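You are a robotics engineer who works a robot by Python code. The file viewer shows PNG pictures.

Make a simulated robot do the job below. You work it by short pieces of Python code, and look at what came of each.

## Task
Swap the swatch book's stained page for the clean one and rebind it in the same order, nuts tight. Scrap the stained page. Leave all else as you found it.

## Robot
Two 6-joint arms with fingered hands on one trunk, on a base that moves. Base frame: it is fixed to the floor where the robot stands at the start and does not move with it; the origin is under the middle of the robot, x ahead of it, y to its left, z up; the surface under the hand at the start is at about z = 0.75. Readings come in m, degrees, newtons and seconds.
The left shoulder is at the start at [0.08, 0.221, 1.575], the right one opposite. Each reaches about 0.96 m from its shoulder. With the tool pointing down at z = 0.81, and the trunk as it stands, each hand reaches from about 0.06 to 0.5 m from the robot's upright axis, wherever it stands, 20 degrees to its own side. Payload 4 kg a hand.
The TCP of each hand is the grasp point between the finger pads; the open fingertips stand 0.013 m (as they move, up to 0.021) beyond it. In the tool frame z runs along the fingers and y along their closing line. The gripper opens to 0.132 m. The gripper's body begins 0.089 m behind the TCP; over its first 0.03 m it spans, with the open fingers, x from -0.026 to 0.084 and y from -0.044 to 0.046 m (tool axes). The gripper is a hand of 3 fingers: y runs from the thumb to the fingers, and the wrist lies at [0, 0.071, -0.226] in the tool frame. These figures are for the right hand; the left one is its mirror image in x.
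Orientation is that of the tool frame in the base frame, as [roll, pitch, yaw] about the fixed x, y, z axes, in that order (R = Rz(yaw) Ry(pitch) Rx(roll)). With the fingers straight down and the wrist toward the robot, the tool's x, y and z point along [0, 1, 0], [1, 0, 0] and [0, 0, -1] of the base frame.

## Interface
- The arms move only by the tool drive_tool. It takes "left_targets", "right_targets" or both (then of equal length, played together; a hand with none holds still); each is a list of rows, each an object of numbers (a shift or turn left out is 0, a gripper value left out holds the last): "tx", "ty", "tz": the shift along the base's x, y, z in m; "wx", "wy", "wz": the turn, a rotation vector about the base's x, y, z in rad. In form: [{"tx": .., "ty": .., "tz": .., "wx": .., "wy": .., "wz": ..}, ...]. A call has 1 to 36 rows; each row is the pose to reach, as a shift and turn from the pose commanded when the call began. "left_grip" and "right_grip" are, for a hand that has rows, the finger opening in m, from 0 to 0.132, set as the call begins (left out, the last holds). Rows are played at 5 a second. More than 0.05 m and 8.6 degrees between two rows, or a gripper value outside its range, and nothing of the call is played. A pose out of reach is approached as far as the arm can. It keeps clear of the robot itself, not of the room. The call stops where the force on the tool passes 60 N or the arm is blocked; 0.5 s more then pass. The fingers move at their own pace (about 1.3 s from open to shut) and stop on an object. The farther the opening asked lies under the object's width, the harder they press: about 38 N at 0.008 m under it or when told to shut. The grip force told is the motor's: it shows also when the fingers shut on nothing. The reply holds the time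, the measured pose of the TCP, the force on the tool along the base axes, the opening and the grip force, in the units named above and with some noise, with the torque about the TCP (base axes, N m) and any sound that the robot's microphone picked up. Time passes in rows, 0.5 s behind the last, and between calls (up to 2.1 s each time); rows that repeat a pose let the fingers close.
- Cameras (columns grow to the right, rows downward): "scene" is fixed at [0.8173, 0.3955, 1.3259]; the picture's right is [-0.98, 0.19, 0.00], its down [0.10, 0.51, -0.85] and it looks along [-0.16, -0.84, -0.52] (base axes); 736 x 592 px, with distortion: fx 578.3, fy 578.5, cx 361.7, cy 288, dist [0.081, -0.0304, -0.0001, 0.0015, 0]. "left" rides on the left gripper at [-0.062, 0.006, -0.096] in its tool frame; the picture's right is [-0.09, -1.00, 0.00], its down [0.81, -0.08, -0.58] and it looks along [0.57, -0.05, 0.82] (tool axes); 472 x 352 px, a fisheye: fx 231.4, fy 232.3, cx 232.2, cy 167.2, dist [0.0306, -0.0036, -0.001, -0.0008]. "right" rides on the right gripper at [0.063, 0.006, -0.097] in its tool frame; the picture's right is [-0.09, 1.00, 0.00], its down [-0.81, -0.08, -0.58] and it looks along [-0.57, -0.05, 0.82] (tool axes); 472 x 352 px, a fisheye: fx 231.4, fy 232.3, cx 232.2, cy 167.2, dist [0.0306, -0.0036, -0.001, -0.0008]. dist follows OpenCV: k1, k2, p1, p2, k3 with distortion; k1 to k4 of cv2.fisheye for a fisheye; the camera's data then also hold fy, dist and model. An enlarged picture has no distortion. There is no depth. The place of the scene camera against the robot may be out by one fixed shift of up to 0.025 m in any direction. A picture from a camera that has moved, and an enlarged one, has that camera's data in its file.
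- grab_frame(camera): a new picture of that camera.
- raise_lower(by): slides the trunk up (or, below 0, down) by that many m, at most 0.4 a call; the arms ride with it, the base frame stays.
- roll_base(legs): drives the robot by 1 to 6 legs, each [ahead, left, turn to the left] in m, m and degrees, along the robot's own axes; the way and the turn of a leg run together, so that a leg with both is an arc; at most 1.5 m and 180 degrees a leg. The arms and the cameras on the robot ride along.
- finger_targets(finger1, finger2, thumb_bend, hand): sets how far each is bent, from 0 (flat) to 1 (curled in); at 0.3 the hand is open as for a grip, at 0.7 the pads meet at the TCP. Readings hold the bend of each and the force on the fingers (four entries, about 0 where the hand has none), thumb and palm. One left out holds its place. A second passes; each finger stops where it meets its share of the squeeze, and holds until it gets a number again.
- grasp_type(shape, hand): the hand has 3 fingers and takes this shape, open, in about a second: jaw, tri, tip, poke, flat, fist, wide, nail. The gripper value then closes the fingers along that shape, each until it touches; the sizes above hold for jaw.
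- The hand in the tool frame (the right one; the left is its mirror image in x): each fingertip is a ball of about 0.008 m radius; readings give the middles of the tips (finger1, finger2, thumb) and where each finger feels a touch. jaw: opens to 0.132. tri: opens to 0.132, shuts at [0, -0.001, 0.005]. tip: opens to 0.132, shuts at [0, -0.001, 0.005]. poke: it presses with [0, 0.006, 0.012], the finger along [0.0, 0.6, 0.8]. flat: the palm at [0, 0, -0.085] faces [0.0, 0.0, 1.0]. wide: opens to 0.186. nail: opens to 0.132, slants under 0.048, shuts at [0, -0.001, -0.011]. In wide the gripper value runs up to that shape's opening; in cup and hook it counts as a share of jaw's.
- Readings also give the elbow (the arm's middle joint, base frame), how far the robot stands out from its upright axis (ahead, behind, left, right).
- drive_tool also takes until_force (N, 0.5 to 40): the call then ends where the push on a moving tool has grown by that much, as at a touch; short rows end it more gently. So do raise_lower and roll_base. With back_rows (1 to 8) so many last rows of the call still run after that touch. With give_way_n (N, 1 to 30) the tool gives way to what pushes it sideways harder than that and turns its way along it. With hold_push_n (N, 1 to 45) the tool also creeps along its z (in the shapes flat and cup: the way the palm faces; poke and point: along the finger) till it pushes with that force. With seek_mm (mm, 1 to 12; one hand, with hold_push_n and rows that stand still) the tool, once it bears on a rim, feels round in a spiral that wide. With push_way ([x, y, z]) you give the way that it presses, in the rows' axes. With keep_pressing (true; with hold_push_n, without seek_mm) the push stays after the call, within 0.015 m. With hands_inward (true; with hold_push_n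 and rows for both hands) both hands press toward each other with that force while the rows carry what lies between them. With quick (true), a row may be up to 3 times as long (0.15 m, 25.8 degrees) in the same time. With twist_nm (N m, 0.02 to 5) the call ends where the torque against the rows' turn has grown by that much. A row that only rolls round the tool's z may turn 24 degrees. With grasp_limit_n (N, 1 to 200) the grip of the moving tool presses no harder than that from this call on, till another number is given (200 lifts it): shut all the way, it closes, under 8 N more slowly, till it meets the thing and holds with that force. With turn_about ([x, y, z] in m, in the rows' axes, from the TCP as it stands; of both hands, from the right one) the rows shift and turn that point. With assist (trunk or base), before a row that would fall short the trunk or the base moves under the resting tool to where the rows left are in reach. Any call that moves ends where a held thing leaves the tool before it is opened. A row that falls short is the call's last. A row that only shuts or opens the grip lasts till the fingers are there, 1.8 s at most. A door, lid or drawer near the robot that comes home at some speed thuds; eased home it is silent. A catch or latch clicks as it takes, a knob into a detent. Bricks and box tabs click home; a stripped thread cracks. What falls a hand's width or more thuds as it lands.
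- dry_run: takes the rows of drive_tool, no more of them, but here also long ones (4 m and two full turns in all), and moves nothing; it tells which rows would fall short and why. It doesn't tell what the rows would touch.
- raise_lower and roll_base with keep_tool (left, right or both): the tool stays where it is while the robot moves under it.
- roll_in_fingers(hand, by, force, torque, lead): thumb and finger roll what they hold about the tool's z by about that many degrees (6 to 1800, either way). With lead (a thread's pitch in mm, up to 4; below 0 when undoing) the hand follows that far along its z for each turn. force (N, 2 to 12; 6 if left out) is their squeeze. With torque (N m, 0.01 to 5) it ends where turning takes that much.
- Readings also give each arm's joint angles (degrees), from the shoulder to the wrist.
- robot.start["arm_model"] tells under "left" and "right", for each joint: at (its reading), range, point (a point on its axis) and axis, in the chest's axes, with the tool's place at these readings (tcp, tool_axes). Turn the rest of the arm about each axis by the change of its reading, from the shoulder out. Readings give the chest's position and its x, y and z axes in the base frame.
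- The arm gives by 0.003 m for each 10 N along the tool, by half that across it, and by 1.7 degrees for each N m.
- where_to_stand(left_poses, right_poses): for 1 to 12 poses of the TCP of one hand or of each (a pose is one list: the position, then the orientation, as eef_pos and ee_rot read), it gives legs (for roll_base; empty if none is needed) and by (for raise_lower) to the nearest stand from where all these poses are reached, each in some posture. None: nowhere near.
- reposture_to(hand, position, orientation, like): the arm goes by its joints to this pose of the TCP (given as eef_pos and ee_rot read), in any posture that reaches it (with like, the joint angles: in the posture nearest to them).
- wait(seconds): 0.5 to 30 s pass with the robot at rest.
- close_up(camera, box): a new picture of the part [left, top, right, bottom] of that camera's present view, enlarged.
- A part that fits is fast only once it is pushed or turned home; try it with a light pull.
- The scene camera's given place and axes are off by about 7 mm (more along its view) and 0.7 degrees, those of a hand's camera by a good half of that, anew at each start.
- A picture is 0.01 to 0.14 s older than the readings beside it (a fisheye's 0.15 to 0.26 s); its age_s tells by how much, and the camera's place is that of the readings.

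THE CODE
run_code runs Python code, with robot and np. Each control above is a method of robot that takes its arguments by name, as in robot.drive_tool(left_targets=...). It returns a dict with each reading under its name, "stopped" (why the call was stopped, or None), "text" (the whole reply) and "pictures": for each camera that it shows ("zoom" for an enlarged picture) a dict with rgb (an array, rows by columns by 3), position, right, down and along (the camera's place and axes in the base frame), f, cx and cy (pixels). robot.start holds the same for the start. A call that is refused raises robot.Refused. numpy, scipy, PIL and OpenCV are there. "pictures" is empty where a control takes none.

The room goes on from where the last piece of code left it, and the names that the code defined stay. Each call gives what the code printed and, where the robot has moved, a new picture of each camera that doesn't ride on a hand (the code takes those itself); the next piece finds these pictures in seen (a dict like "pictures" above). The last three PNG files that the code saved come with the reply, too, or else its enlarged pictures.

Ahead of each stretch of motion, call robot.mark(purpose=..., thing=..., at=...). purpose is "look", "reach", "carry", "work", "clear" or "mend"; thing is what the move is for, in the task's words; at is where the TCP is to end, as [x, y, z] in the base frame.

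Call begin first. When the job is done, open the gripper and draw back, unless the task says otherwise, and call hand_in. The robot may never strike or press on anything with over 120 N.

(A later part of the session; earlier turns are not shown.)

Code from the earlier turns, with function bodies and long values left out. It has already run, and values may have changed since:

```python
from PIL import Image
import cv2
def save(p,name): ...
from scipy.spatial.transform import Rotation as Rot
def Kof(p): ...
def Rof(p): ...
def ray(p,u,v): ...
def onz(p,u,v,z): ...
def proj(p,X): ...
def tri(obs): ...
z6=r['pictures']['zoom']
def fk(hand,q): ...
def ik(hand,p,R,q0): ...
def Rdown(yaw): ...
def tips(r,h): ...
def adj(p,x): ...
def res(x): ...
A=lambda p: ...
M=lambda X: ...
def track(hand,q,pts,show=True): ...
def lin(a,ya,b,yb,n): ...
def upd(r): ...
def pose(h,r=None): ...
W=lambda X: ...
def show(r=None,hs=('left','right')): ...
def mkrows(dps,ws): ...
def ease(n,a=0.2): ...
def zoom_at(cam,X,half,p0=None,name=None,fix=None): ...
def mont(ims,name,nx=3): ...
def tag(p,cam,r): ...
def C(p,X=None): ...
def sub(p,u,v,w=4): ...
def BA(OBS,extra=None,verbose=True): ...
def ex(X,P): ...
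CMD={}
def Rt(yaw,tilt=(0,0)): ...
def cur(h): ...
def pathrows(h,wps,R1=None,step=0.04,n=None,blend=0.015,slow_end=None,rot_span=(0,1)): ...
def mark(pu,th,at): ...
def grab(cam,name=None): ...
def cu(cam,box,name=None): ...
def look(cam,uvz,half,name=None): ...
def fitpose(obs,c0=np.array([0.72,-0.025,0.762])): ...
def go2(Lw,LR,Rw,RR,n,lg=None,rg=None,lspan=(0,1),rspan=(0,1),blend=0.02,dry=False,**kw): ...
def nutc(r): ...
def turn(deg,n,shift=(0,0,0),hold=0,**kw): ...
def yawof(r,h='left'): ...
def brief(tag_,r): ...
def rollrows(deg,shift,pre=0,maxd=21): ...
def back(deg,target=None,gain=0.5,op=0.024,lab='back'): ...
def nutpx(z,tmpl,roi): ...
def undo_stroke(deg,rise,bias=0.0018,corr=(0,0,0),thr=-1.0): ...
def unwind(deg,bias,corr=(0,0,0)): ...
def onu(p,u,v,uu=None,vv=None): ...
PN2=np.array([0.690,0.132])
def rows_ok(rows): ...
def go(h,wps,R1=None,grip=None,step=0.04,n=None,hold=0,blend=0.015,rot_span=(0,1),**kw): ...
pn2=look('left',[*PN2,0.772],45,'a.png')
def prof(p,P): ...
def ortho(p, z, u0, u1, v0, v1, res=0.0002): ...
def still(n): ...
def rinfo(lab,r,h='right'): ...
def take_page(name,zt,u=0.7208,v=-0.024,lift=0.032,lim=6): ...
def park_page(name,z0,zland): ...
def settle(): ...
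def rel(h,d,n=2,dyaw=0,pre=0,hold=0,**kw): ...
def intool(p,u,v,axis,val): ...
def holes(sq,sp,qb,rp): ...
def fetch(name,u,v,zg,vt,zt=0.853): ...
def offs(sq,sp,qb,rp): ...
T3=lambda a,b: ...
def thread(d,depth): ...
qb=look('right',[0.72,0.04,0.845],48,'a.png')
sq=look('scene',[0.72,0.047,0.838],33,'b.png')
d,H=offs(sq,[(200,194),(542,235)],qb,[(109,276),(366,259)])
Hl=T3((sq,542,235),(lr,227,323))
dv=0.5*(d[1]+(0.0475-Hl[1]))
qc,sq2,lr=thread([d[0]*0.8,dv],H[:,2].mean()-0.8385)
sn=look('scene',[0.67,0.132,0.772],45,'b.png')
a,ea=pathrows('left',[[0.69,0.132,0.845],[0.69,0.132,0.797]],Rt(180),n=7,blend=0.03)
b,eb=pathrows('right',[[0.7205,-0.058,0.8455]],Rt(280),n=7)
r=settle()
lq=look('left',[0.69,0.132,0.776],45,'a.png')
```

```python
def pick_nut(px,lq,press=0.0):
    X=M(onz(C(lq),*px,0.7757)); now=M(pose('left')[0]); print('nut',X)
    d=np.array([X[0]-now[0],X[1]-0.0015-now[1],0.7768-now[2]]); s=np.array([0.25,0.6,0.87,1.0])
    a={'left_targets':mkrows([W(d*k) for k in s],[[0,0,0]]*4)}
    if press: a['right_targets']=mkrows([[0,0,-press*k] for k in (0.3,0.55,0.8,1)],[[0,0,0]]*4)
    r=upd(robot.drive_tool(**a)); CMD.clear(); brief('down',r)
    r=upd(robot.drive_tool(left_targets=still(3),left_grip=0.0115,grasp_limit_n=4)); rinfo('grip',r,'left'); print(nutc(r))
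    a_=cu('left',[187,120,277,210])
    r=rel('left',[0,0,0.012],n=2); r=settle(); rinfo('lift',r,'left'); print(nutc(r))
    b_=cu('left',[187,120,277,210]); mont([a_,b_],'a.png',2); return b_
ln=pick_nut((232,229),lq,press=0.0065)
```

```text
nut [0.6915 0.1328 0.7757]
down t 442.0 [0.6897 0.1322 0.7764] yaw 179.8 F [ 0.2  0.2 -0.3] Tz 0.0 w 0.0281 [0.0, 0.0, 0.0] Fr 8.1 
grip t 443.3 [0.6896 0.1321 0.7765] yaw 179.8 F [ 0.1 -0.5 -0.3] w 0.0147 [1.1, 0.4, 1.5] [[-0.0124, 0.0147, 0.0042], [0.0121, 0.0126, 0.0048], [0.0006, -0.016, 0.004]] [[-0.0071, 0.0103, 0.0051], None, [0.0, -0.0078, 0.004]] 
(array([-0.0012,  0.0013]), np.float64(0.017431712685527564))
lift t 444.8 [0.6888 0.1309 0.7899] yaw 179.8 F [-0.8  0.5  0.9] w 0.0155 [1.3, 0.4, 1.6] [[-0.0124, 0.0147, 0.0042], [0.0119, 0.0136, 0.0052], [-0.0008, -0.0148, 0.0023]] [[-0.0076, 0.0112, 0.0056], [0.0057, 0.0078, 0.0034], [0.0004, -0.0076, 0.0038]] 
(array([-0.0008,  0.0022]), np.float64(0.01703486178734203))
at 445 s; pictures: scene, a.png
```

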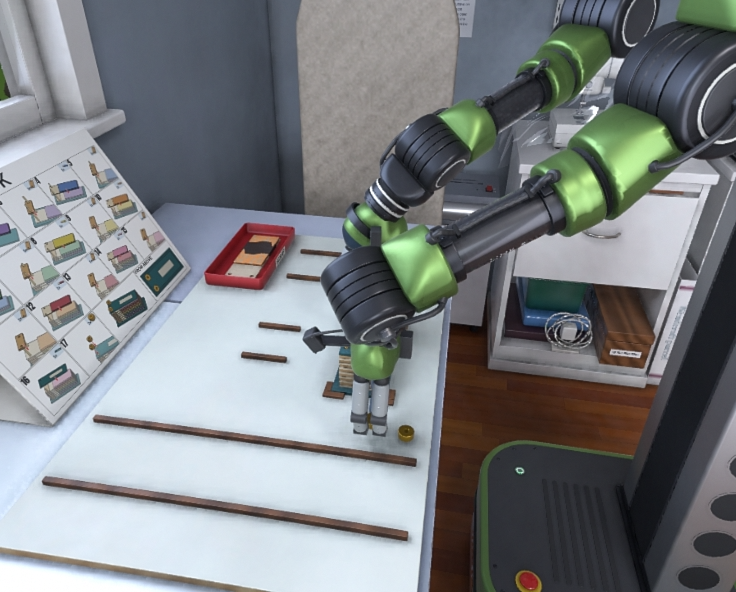

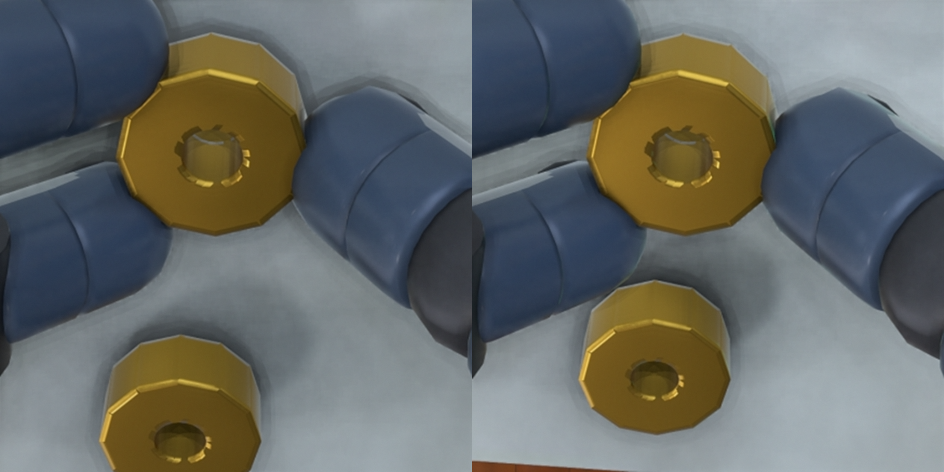

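```python
ct=intool_=None
def nut_in_tool(p,px,zt=0.001):
    o,d=ray(C(p),*px); o=(o-p['tp'])@p['tR']; d=d@p['tR']; return o+d*(zt-o[2])/d[2]
nt=nut_in_tool(ln,(212,152)); print(nt)
def over_post(P,nt,yaw,z=0.857):
    off=M(Rt(yaw)@nt); T=[P[0]-off[0],P[1]-off[1]]; now=M(pose('left')[0])
    r=go('left',[[now[0],now[1],0.872],[*T,0.872],[*T,z]],Rt(yaw),n=14,blend=0.03,rot_span=(0.3,0.97)); r=settle(); rinfo('over',r,'left'); print('Fr',r['right_wrist_force'])
    return cu('left',[187,110,277,200],'a.png'),look('scene',[P[0],P[1],0.845],22,'b.png'),look('right',[P[0],P[1],0.843],26,'c.png')
mark('carry','far nut',[0.7413,0.0472,0.848])
la,sa,ra=over_post([0.7413,0.0472],nt,250)
```

```text
[-0.003   0.0036  0.001 ]
t 449.0 stopped: None
  left uvz [0.7447 0.0438 0.8563] rpy [-179.7    0.  -109.8] F [-0.1 -1.  -0.5] T [-0.01 -0.01  0.03] w 0.014 ff 3.4 [0.2, 0.1, 0.0, 0.0, 0.2, 0.0] q [3.5, -4.9, 0.0, 84.6, 21.4, -43.7, 146.2]
over t 449.6 [0.7447 0.0437 0.8565] yaw 250.2 F [ 0.6 -0.3 -0.6] w 0.0116 [0.7, 0.2, 0.9] [[-0.012, 0.0132, 0.0049], [0.0121, 0.0117, 0.0053], [-0.0005, -0.0142, 0.0033]] [[-0.0077, 0.0081, 0.0048], None, [0.0, -0.0081, 0.0053]] 
Fr [0.0, -0.4, 8.4]
at 450 s; pictures: scene, a.png, b.png, c.png
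```

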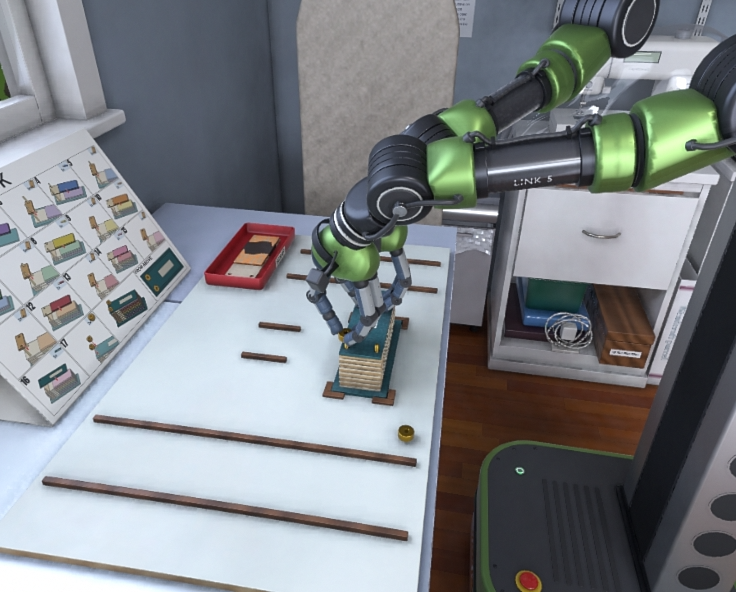

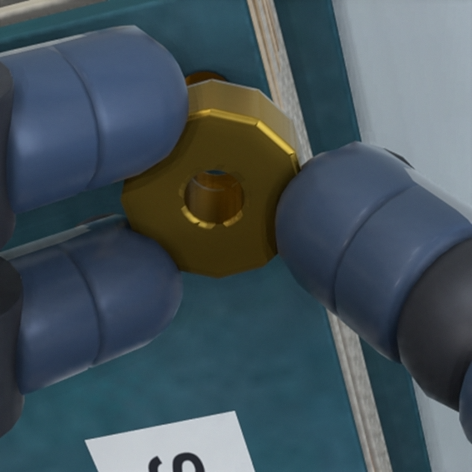

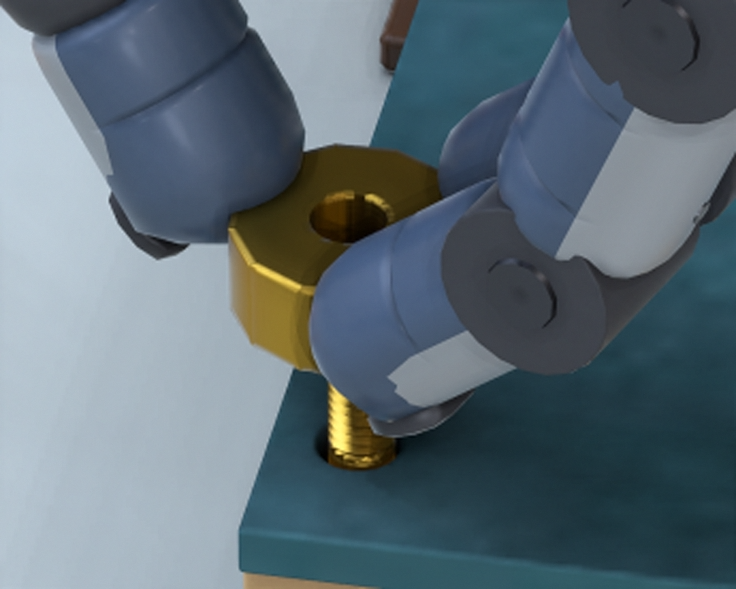

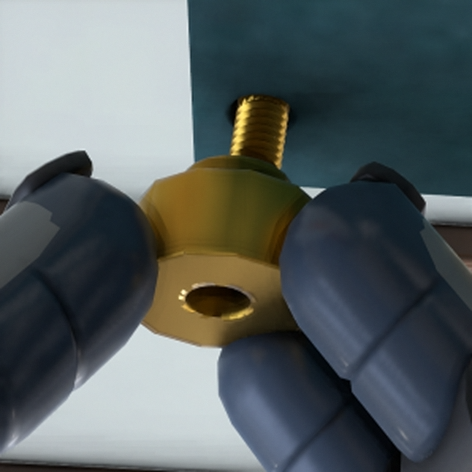

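```python
Xt,e=tri([(C(sa),351,217),(C(ra),217,301)]); print('nut top',M(Xt),e, 'with left',M(tri([(C(sa),351,217),(C(la),213,199)])[0]))
Xb,e=tri([(C(sa),361,448),(C(ra),263,108)]); print('post foot',M(Xb),e)
def draw_nut(p,top,axis,col=(0,255,0)):
    im=p['rgb'].copy(); axis=axis/np.linalg.norm(axis); a=np.cross(axis,[1,0,0]); a/=np.linalg.norm(a); b=np.cross(axis,a); t=np.linspace(0,2*np.pi,49)
    for rad,dz in [(0.0033,0),(0.0098,-0.0003),(0.0100,-0.0095),(0.0058,-0.0125)]:
        P=top+axis*dz+rad*(np.outer(np.cos(t),a)+np.outer(np.sin(t),b)); cv2.polylines(im,[np.round(proj(C(p),P)).astype(np.int32)],False,col,1)
    return im
up=np.array([0,0,1.])
Xl=tri([(C(sa),351,217),(C(la),213,199)])[0]
mont([draw_nut(la,Xl,up),draw_nut(ra,Xt,up)],'a.png',2); Image.fromarray(draw_nut(sa,Xt,up)).save('b.png')
```

```text
nut top [0.743  0.0468 0.8525] [0.0003, 0.0003] with left [0.7428 0.0456 0.8516]
post foot [0.7416 0.048  0.8283] [0.0001, 0.0001]
at 450 s; pictures: a.png, b.png
```

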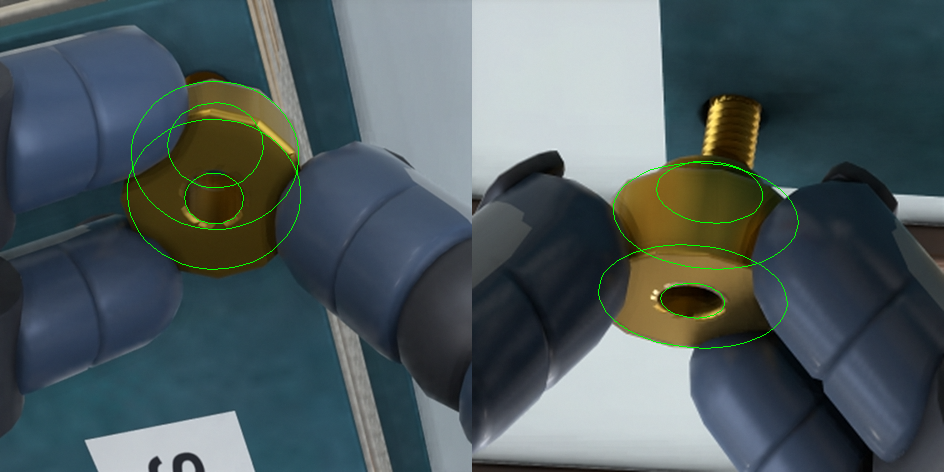

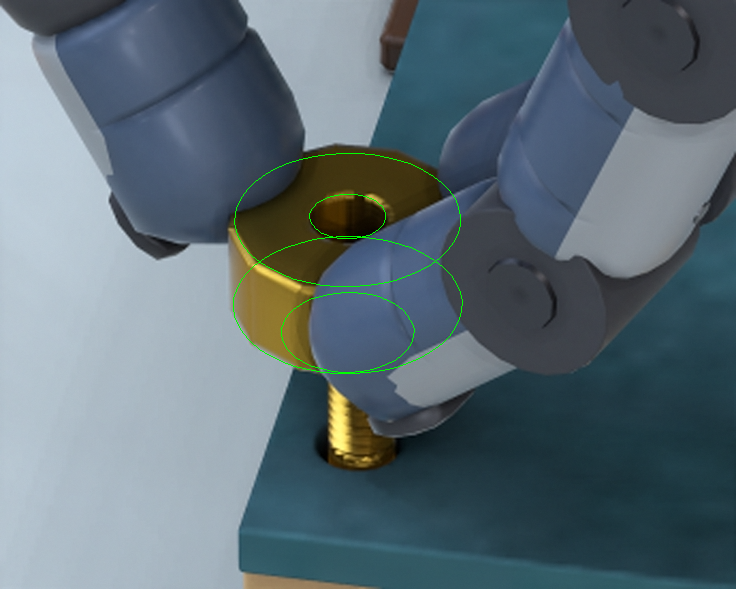

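```python
dd=np.array([-0.0014,0.0016,0.0]); w=W([np.radians(3.5),0,0])
piv=W([0.7432,0.0457,0.840])-pose('left')[0]
sh=W(dd)+piv-Rot.from_rotvec(w).apply(piv)
D=[sh,sh+[0,0,-0.0015],sh+[0,0,-0.0035],sh+[0,0,-0.006]]
r=upd(robot.drive_tool(left_targets=mkrows(D,[w]*4))); r=settle(); rinfo('on',r,'left')
P=[0.7413,0.0472]
la,sa,ra=cu('left',[187,110,277,200],'a.png'),look('scene',[P[0],P[1],0.845],22,'b.png'),look('right',[P[0],P[1],0.843],26,'c.png')
```

```text
on t 451.7 [0.743  0.0444 0.8502] yaw 250.2 F [ 0.4 -0.7 -0.5] w 0.0105 [0.0, 0.0, 0.3] [[-0.0124, 0.0117, 0.005], [0.012, 0.0129, 0.0056], [0.0005, -0.0137, 0.0021]] None
at 452 s; pictures: scene, a.png, b.png, c.png
```

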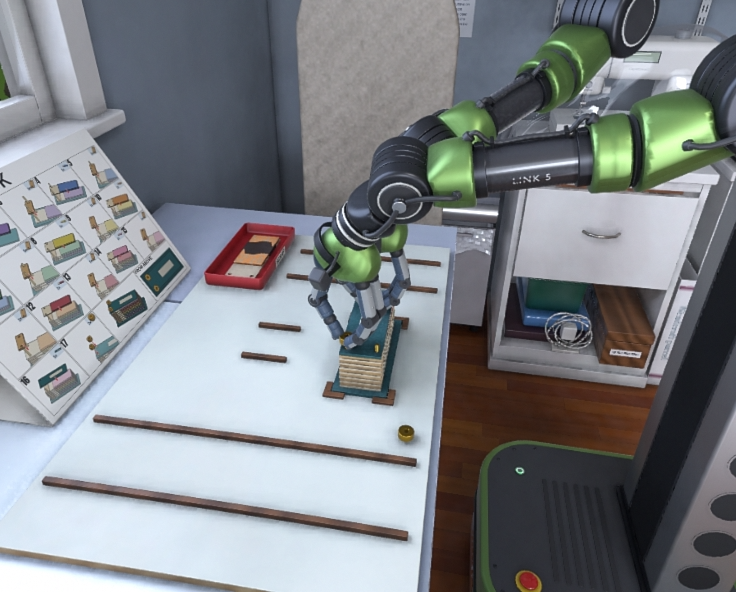

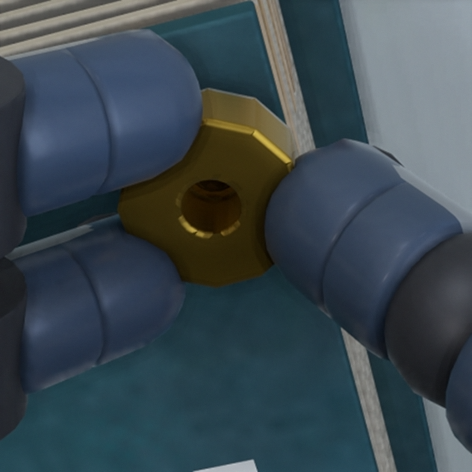

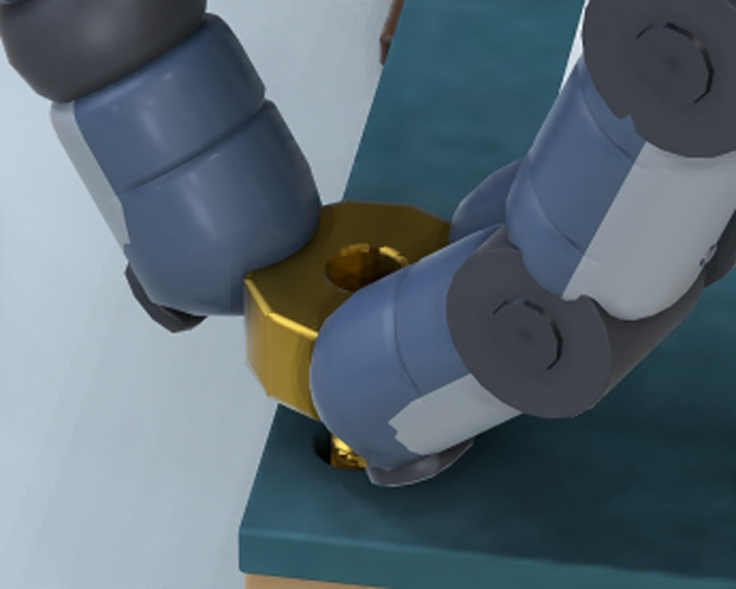

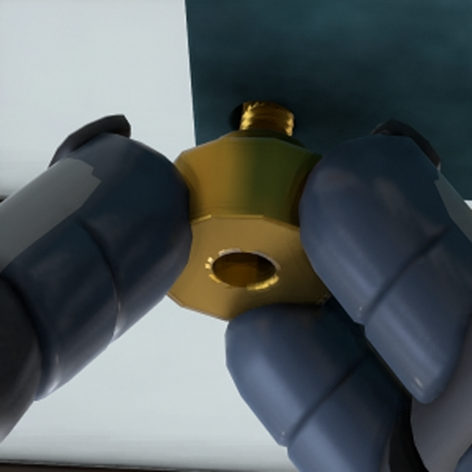

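```python
Xt,e=tri([(C(sa),366,267),(C(ra),245,269)]); print('nut top',M(Xt),e)
nt2=nut_in_tool(la,(211,209),0.003); Xl=M(pose('left')[0]+pose('left')[1]@nt2); print('nut in left readings',Xl,nt2)
r=upd(robot.drive_tool(left_targets=still(1),left_grip=0.024)); CMD.clear()
r=go('left',[[0.5*(0.7412+Xl[0]),0.5*(0.0468+Xl[1]),0.8472]],Rt(252),n=2)
mark('work','far nut',[0.7413,0.0472,0.8445])
NB=[326,322,370,358]
z0=cu('scene',NB); ims=[z0['rgb'][60:480,130:560]]
def do_stroke(deg,sink,lim=9,tw=0.12,bias=0.0,corr=(0,0,0)):
    r=upd(robot.drive_tool(left_targets=rollrows(-deg,(0,0,-sink-bias),pre=2),left_grip=0.0,grasp_limit_n=lim,twist_nm=tw)); brief('turn',r)
    if r['stopped']: return r,'stop'
    return r,'ok'
def rewind(deg,up=0.0,corr=(0,0,0)):
    r=upd(robot.drive_tool(left_targets=rollrows(deg,np.array([0,0,up])+corr,pre=1),left_grip=0.024)); brief('back',r); return r
for i in range(2):
    r,st=do_stroke(112,0.0003,bias=0.0007)
    if st!='ok': break
    r=rewind(112,0.0007); ims.append(cu('scene',NB)['rgb'][60:480,130:560])
mont(ims,'a.png',3); ra=look('right',[P[0],P[1],0.843],26,'c.png')
```

```text
nut top [0.741  0.0483 0.8483] [0.0, 0.0]
nut in left readings [0.7418 0.0466 0.8473] [-0.0015  0.0018  0.003 ]
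t 453.7 stopped: None
  left uvz [0.7424 0.0468 0.8461] rpy [ 179.8    0.2 -107.9] F [ 0.3 -0.5  0.7] T [-0.01 -0.04  0.  ] w 0.0242 ff 0.1 [0.0, 0.0, 0.0, 0.1, 0.1, 0.1] q [3.5, -4.9, 0.0, 83.1, 19.9, -41.9, 148.3]
turn t 457.1 [0.7422 0.0482 0.8459] yaw 139.8 F [0.2 1.9 0.6] Tz 0.02 w 0.0126 [4.0, 4.6, 5.2] Fr 5.4 
back t 460.2 [0.7409 0.0467 0.8467] yaw 252.1 F [ 0.6 -0.3 -0.3] Tz 0.03 w 0.024 [0.0, 0.0, 0.0] Fr 5.6 
turn t 462.7 [0.7418 0.0471 0.8456] yaw 140.2 F [0.1 0.7 0. ] Tz 0.02 w 0.0136 [4.0, 5.0, 6.4] Fr 5.7 
back t 465.5 [0.7415 0.0468 0.8459] yaw 252.0 F [-0.1 -0.6  0.1] Tz 0.0 w 0.0226 [0.0, 0.0, 0.0] Fr 5.9
at 466 s; pictures: scene, a.png, c.png
```

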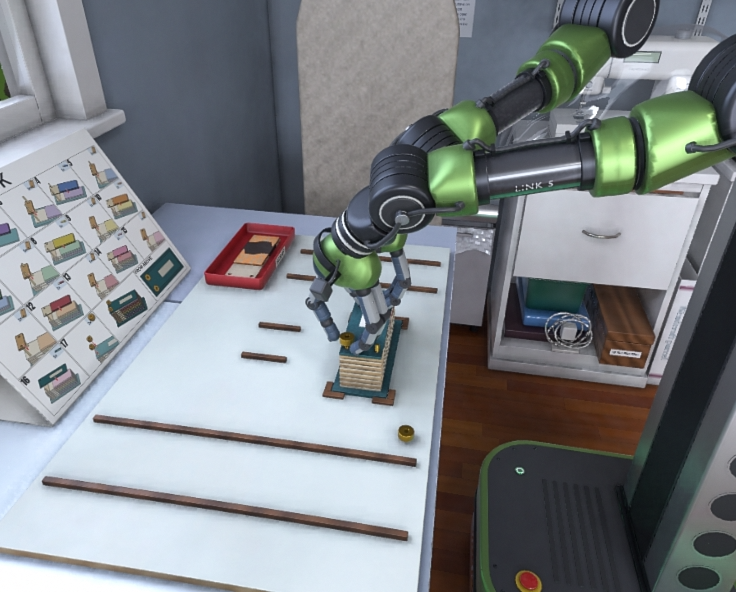

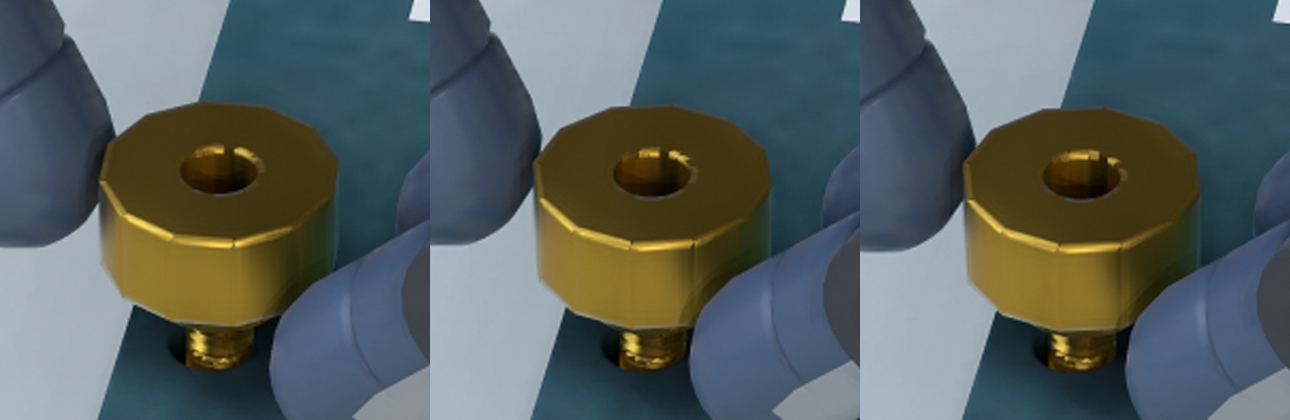

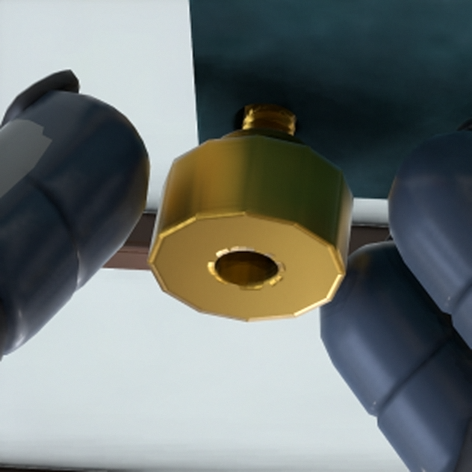

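```python
def hole_y(z,ref,refxy):
    g=lambda im: cv2.GaussianBlur(cv2.cvtColor(im,cv2.COLOR_RGB2GRAY),(0,0),1.2)
    t=g(ref['rgb'])[refxy[1]-14:refxy[1]+36,refxy[0]-46:refxy[0]+47]
    G=g(z['rgb'])[refxy[1]-40:refxy[1]+90,refxy[0]-70:refxy[0]+70]
    m=cv2.matchTemplate(G,t,cv2.TM_CCOEFF_NORMED); _,v,_,l=cv2.minMaxLoc(m); return l[0]-24,l[1]-26,round(v,2)
zr=cu('scene',NB); RX=(351,235); ims=[]
for i in range(7):
    r,st=do_stroke(112,0.00022)
    if st!='ok' or r['left_ft_torque'][2]>0.07: print('tight?'); break
    r=rewind(112); z=cu('scene',NB); ims.append(z['rgb'][60:480,130:560]); print(hole_y(z,zr,RX))
mont(ims[-3:],'a.png',3)
print('original far nut hole in this zoom',proj(C(zr),onz(C(z6),148,201,0.8446)))
```

```text
turn t 468.3 [0.7413 0.0452 0.846 ] yaw 140.2 F [-1.8 -1.7  1. ] Tz 0.0 w 0.0111 [3.0, 5.2, 8.3] Fr 4.8 
back t 471.2 [0.7434 0.0463 0.8458] yaw 252.1 F [-0.6  0.4 -0.6] Tz 0.0 w 0.0235 [0.0, 0.1, 0.1] Fr 7.0 
(1, 3, 0.93)
turn t 473.9 [0.7402 0.0463 0.8459] yaw 139.8 F [ 0.7 -1.6  0. ] Tz 0.06 w 0.0146 [4.0, 3.1, 6.7] Fr 6.5 
back t 476.6 [0.7417 0.047  0.845 ] yaw 252.1 F [-0.4 -0.1 -0.4] Tz 0.02 w 0.0232 [0.1, 0.1, 0.1] Fr 7.0 
(4, 5, 0.97)
turn t 479.3 [0.7407 0.0454 0.8454] yaw 140.1 F [-1.5 -4.1 -0.1] Tz 0.01 w 0.0108 [3.4, 4.4, 8.9] Fr 5.8 
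back t 482.1 [0.7423 0.0467 0.8462] yaw 251.8 F [ 0.7 -0.6 -0.7] Tz -0.02 w 0.0248 [0.1, 0.1, 0.1] Fr 6.5 
(4, 8, 0.95)
turn t 485.0 [0.7413 0.0465 0.8451] yaw 140.2 F [ 0.4 -1.2 -0.2] Tz -0.01 w 0.013 [4.5, 3.7, 7.6] Fr 6.5 
back t 487.7 [0.742  0.0466 0.8459] yaw 252.3 F [ 0.2 -0.   0.5] Tz 0.01 w 0.0243 [0.0, 0.1, 0.0] Fr 6.3 
(1, 11, 0.96)
turn t 490.6 [0.7417 0.0454 0.8443] yaw 140.0 F [-1.2 -2.3 -0.9] Tz 0.01 w 0.0118 [3.5, 5.1, 9.1] Fr 5.9 
back t 493.3 [0.7417 0.0467 0.8455] yaw 252.1 F [ 0.6 -0.3  0.2] Tz 0.0 w 0.0254 [0.0, 0.0, 0.1] Fr 7.4 
(3, 14, 0.93)
turn t 496.5 [0.7422 0.0466 0.8438] yaw 140.0 F [ 0.2 -1.2  0. ] Tz 0.03 w 0.0135 [2.8, 3.2, 4.7] Fr 6.1 
back t 499.1 [0.742  0.0463 0.845 ] yaw 252.1 F [ 0.9  0.2 -0.9] Tz 0.0 w 0.0245 [0.0, 0.0, 0.0] Fr 6.8 
(2, 16, 0.93)
turn t 501.9 [0.7418 0.0461 0.8445] yaw 139.9 F [ 0.4 -2.4 -0.4] Tz 0.04 w 0.0134 [3.0, 2.8, 6.1] Fr 7.2 
back t 504.5 [0.7418 0.0466 0.8454] yaw 252.1 F [0.4 0.3 0.3] Tz 0.01 w 0.0252 [0.0, 0.0, 0.0] Fr 7.4 
(4, 19, 0.95)
original far nut hole in this zoom [[353.3831 253.3176]]
at 505 s; pictures: scene, a.png
```

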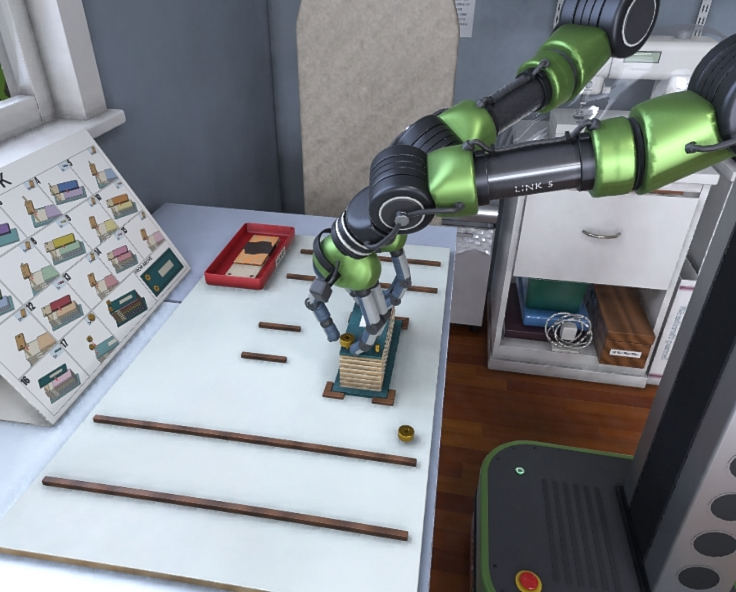

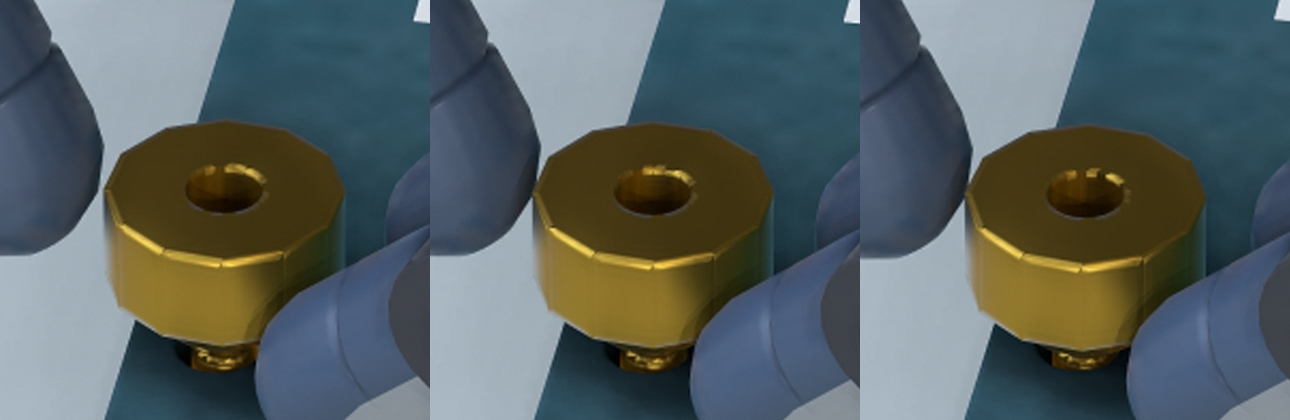

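```python
def firm(lim=25):
    r=upd(robot.drive_tool(left_targets=still(6),left_grip=0.0,grasp_limit_n=lim)); brief('firm',r); return r
def slow_cw(deg,step=7,tw=0.18):
    n=int(np.ceil(deg/step)); rows=mkrows([[0,0,0]]*n,[[0,0,-np.radians(deg)*k/n] for k in range(1,n+1)])
    r=upd(robot.drive_tool(left_targets=rows,twist_nm=tw)); brief('cw',r); return r
r=firm(); l0=cu('left',[187,110,277,200])
r=slow_cw(112); l1_=cu('left',[187,110,277,200]); mont([l0,l1_],'a.png',2); print(r['text'][-300:])
```

```text
firm t 506.7 [0.7424 0.0493 0.8441] yaw 252.0 F [ 2.1  2.7 -0.2] Tz -0.03 w 0.0139 [8.4, 14.0, 20.1] Fr 8.0 
cw t 510.5 [0.7412 0.0445 0.8445] yaw 140.1 F [  3.  -10.   -0.1] Tz 0.05 w 0.0138 [9.3, 15.1, 23.4] Fr 6.1 
about the tool's z of: [110.0, -120.0]
trunk travel left (down, up): [-0.81, 0.03]
robot x, y, heading: [0.1825, -0.2535, -21.4]
stands out: [0.585, 0.29, 0.33, 0.323]
chest position: [0.1829, -0.2552, 1.5571]
chest axes: [[0.9299, -0.3677, -0.0024], [0.3677, 0.9299, 0.0002], [0.0022, -0.0011, 1.0]]
at 511 s; pictures: scene, a.png
```

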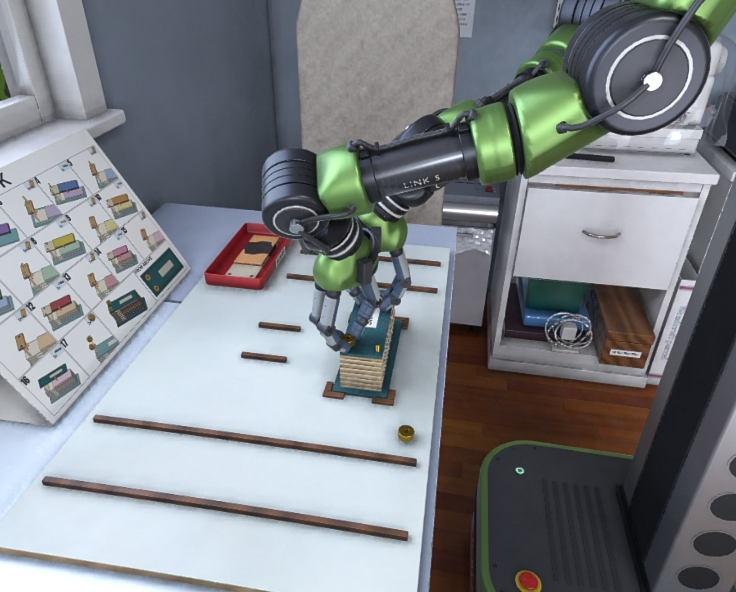

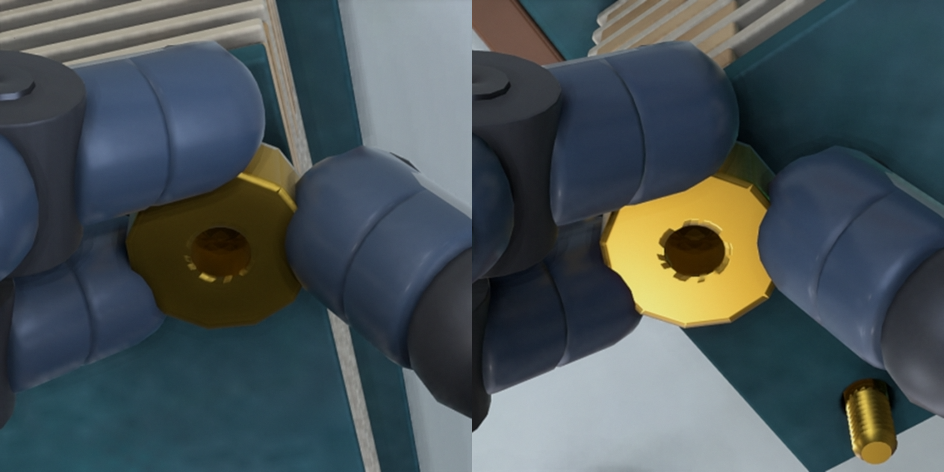

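```python
r=rewind(112); z=cu('scene',NB,'b.png'); print(hole_y(z,zr,RX))
r=firm(); c,rad=nutc(r); print(c,rad)
def slow_cw(deg,c,step=7,tw=0.18):
    n=int(np.ceil(deg/step)); piv=pose('left')[1]@np.array([c[0],c[1],0]); ws=[np.array([0,0,-np.radians(deg)*k/n]) for k in range(1,n+1)]
    rows=mkrows([piv-Rot.from_rotvec(w).apply(piv) for w in ws],ws)
    r=upd(robot.drive_tool(left_targets=rows,twist_nm=tw)); brief('cw',r); return r
l0=cu('left',[187,110,277,200]); print(nut_in_tool(l0,(222,254),-0.0005))
```

```text
back t 514.3 [0.7417 0.0484 0.8453] yaw 252.0 F [ 1.5 -0.2 -0.6] Tz -0.03 w 0.0205 [1.5, 0.0, 3.2] Fr 7.5 
(7, 19, 0.97)
firm t 515.6 [0.7411 0.0489 0.8444] yaw 252.1 F [ 0.5  3.9 -0.5] Tz 0.01 w 0.0119 [11.6, 14.5, 21.2] Fr 7.5 
[ 0.0018 -0.0014] 0.015459316430905196
[ 0.0029  0.0004 -0.0005]
at 516 s; pictures: scene, b.png
```

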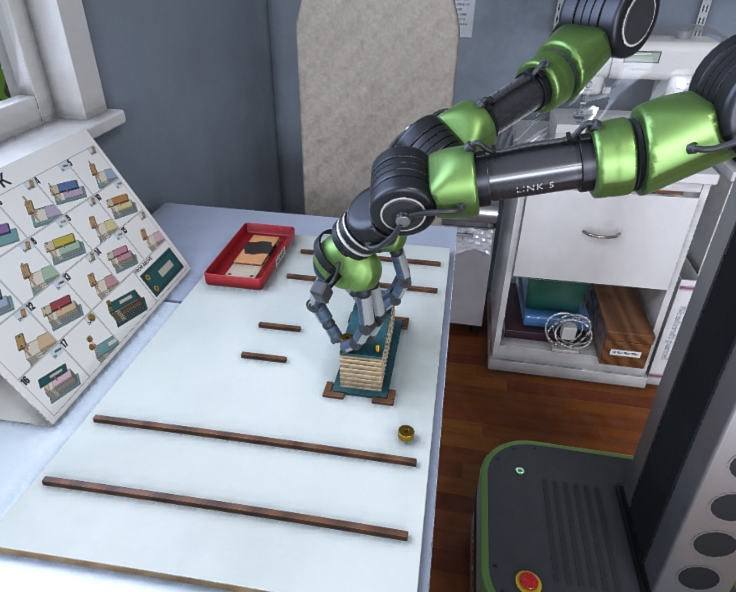

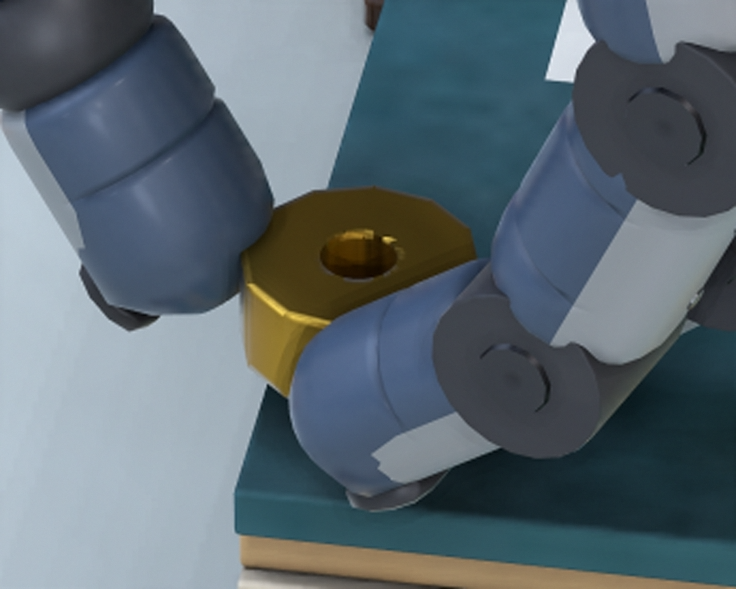

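```python
r=slow_cw(112,(0.0017,-0.0005)); l1_=cu('left',[187,110,277,200]); mont([l0,l1_],'a.png',2); print(nutc(r),r['left_fingertips'])
def open_clear(w=0.028):
    for k in range(3):
        r=upd(robot.drive_tool(left_targets=still(2),left_grip=w,grasp_limit_n=200)); brief('open',r)
        if max(r['left_finger forces'])<0.5: return r
        w+=0.004
    return r
```

```text
cw t 519.5 [0.7437 0.0442 0.8444] yaw 139.7 F [ 2.2 -2.7  0.2] Tz 0.02 w 0.011 [8.8, 16.5, 20.5] Fr 7.6 
(array([ 0.0028, -0.0011]), np.float64(0.015521911921298932)) [[-0.0123, 0.0025, 0.0039], [0.0118, 0.0116, 0.0051], [-0.0001, -0.0163, 0.0031]]
at 519 s; pictures: scene, a.png
```

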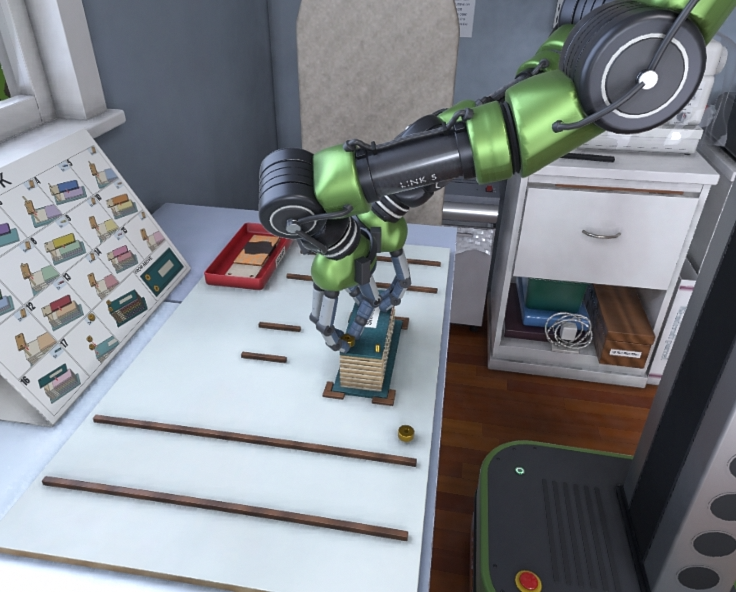

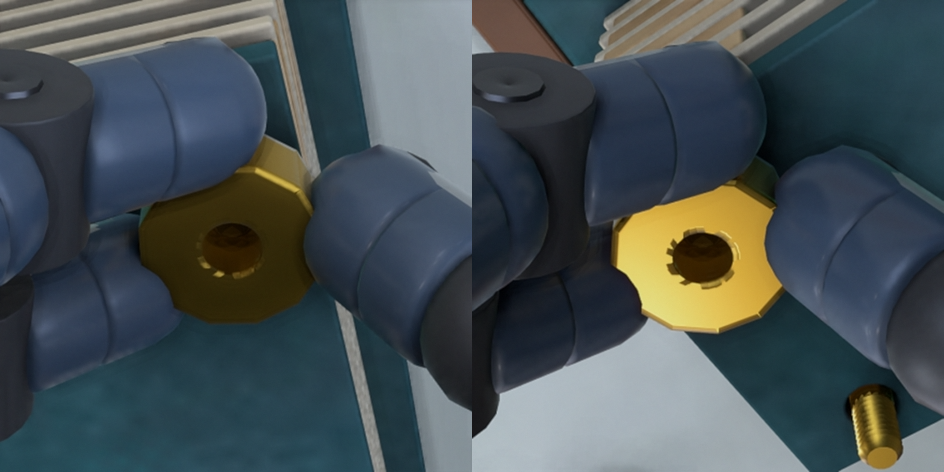

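```python
r=open_clear(); CMD.clear(); now=M(pose('left')[0])
r=upd(robot.drive_tool(left_targets=rollrows(100,[0.7408-now[0],0.0465-now[1],0.8446-now[2]]))); r=settle(); brief('back',r)
l0=cu('left',[187,110,277,200],'a.png'); z=cu('scene',NB,'b.png'); print(hole_y(z,zr,RX))
tp,tR=pose('left'); print('centred pixel',proj(C(l0),tp+tR@np.array([0,0,tp[2]-0.8443])))
```

```text
open t 520.8 [0.7432 0.045  0.8446] yaw 139.9 F [0.2 0.4 0.3] Tz -0.03 w 0.0279 [0.1, 0.0, 0.1] Fr 7.0 
back t 522.9 [0.7404 0.0471 0.8453] yaw 239.9 F [ 0.4 -0.2  1. ] Tz 0.03 w 0.0278 [0.0, 0.0, 0.0] Fr 6.6 
(6, 23, 0.93)
centred pixel [[222.7879 221.1427]]
at 523 s; pictures: scene, a.png, b.png
```

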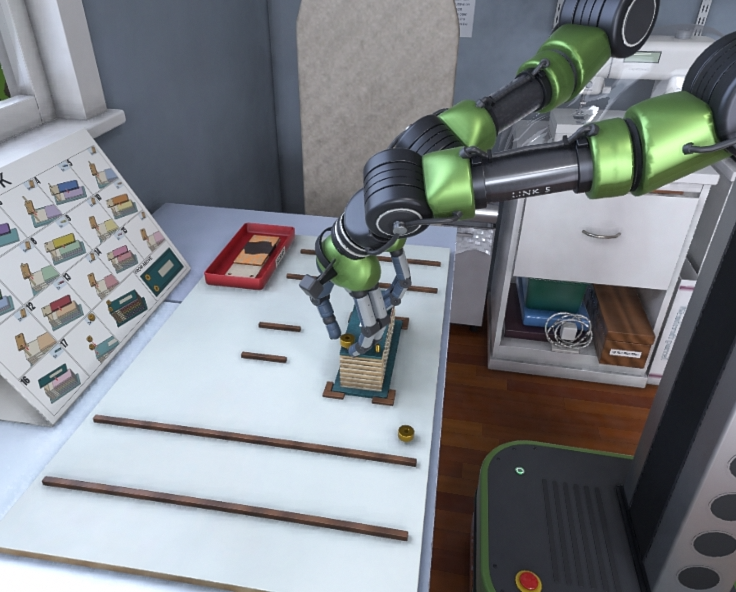

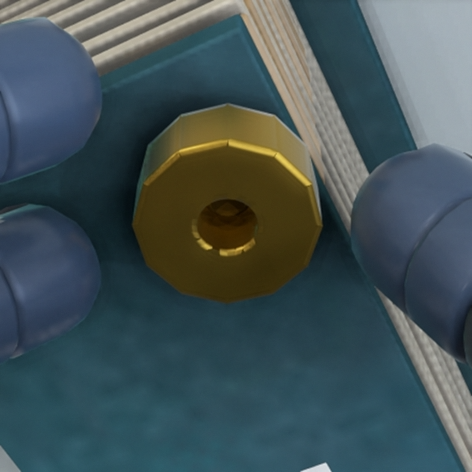

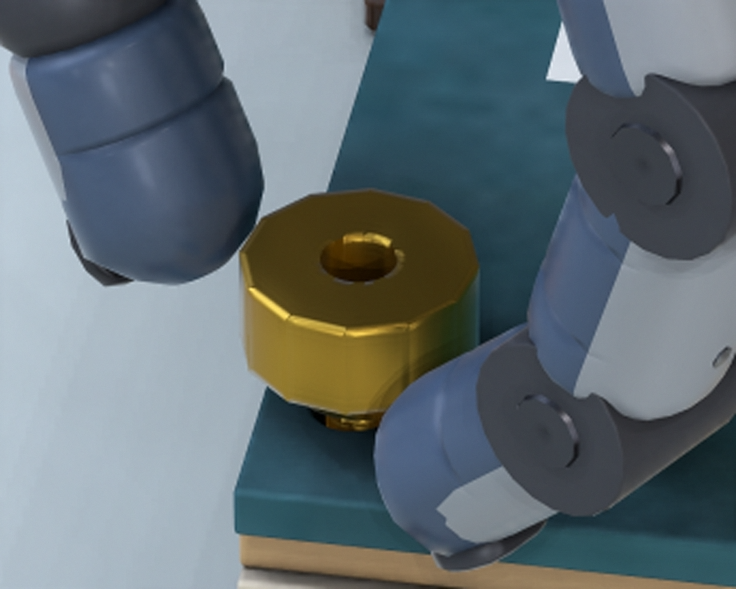

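```python
r=firm(22); c,rad=nutc(r); print(c,rad,r['left_fingertips']); l0=cu('left',[187,110,277,200])
r=slow_cw(100,c*0.7); l1_=cu('left',[187,110,277,200]); mont([l0,l1_],'a.png',2); print(nutc(r),r['left_fingertips'])
```

```text
firm t 524.8 [0.7407 0.0474 0.8449] yaw 239.9 F [-1.4 -0.1 -1.2] Tz 0.01 w 0.0128 [7.1, 6.8, 12.5] Fr 7.1 
[0.0003 0.0006] 0.016087984745508325 [[-0.0119, 0.0111, 0.0043], [0.0121, 0.0115, 0.0044], [0.0002, -0.0155, 0.0026]]
cw t 528.3 [0.7394 0.0464 0.8439] yaw 140.2 F [ 1.1 -1.4 -0.6] Tz 0.05 w 0.0135 [12.0, 10.7, 19.4] Fr 6.6 
(array([-0.0004,  0.0007]), np.float64(0.015249765708879575)) [[-0.012, 0.0107, 0.0037], [0.0116, 0.0101, 0.0036], [-0.0002, -0.0145, 0.0028]]
at 528 s; pictures: scene, a.png
```

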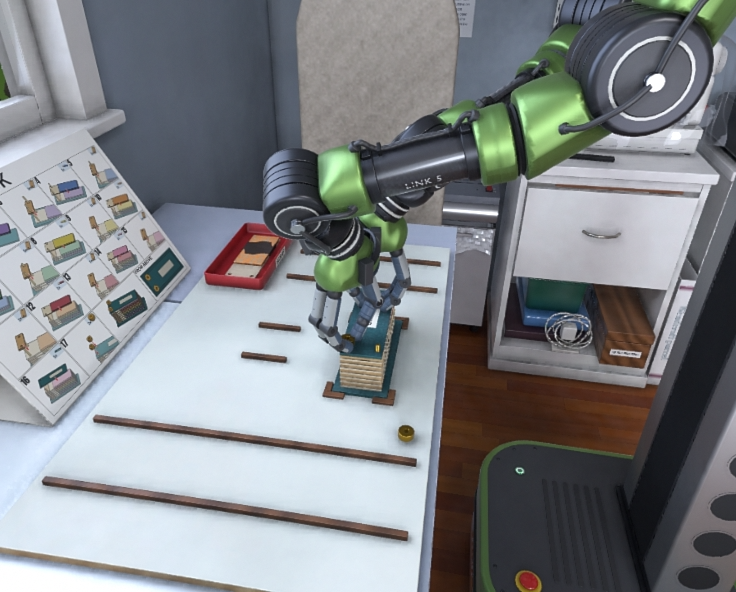

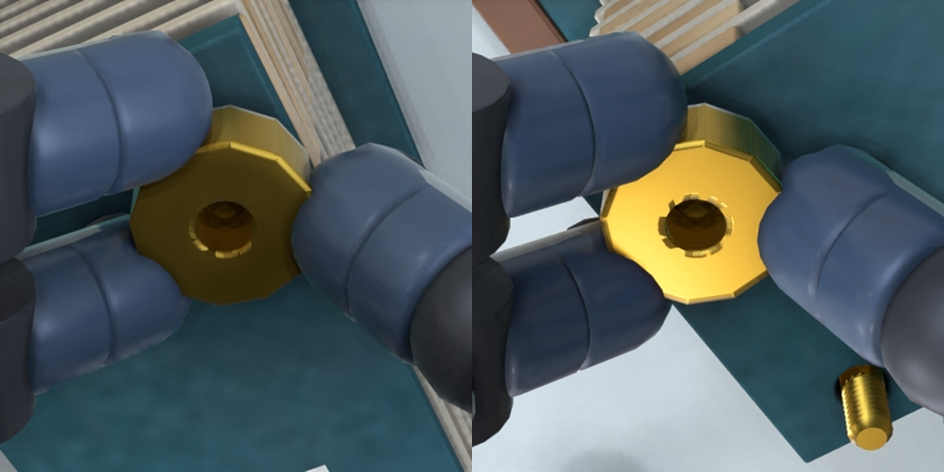

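```python
def reset_hand(P,deg,z=0.8445):
    r=open_clear(0.027); CMD.clear(); now=M(pose('left')[0])
    r=upd(robot.drive_tool(left_targets=rollrows(deg,[0.6*(P[0]-now[0]),0.6*(P[1]-now[1]),0.6*(z-now[2])]))); brief('back',r); return r
r=reset_hand([0.7405,0.0468],100); z=cu('scene',NB,'b.png'); print(hole_y(z,zr,RX))
r=firm(24); c,rad=nutc(r); print(c,rad,r['left_fingertips']); l0=cu('left',[187,110,277,200])
r=slow_cw(100,c*0.7,step=5); l1_=cu('left',[187,110,277,200]); mont([l0,l1_],'a.png',2); print(nutc(r),r['left_fingertips'])
```

```text
open t 529.6 [0.7387 0.0452 0.8453] yaw 139.8 F [-0.   0.6  0.1] Tz 0.03 w 0.0273 [0.1, 0.1, 0.0] Fr 7.5 
back t 531.3 [0.7425 0.046  0.8441] yaw 240.0 F [0.3 0.1 0.6] Tz -0.01 w 0.0272 [0.0, 0.0, 0.0] Fr 7.8 
(8, 26, 0.9)
firm t 533.2 [0.7421 0.0474 0.8437] yaw 240.0 F [ 0.5 -0.4  0.9] Tz 0.03 w 0.0115 [7.4, 7.7, 15.8] Fr 7.1 
[0.0009 0.0007] 0.015727447149081673 [[-0.0119, 0.0098, 0.0045], [0.0117, 0.0121, 0.0047], [-0.0005, -0.015, 0.003]]
cw t 537.9 [0.7392 0.0458 0.8433] yaw 140.3 F [ 0.4 -3.3  0.2] Tz 0.03 w 0.0111 [11.7, 11.0, 19.7] Fr 7.9 
(array([0.0004, 0.0005]), np.float64(0.015501572503987834)) [[-0.0124, 0.0092, 0.0046], [0.0117, 0.0111, 0.0049], [-0.0005, -0.015, 0.003]]
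at 538 s; pictures: scene, b.png, a.png
```

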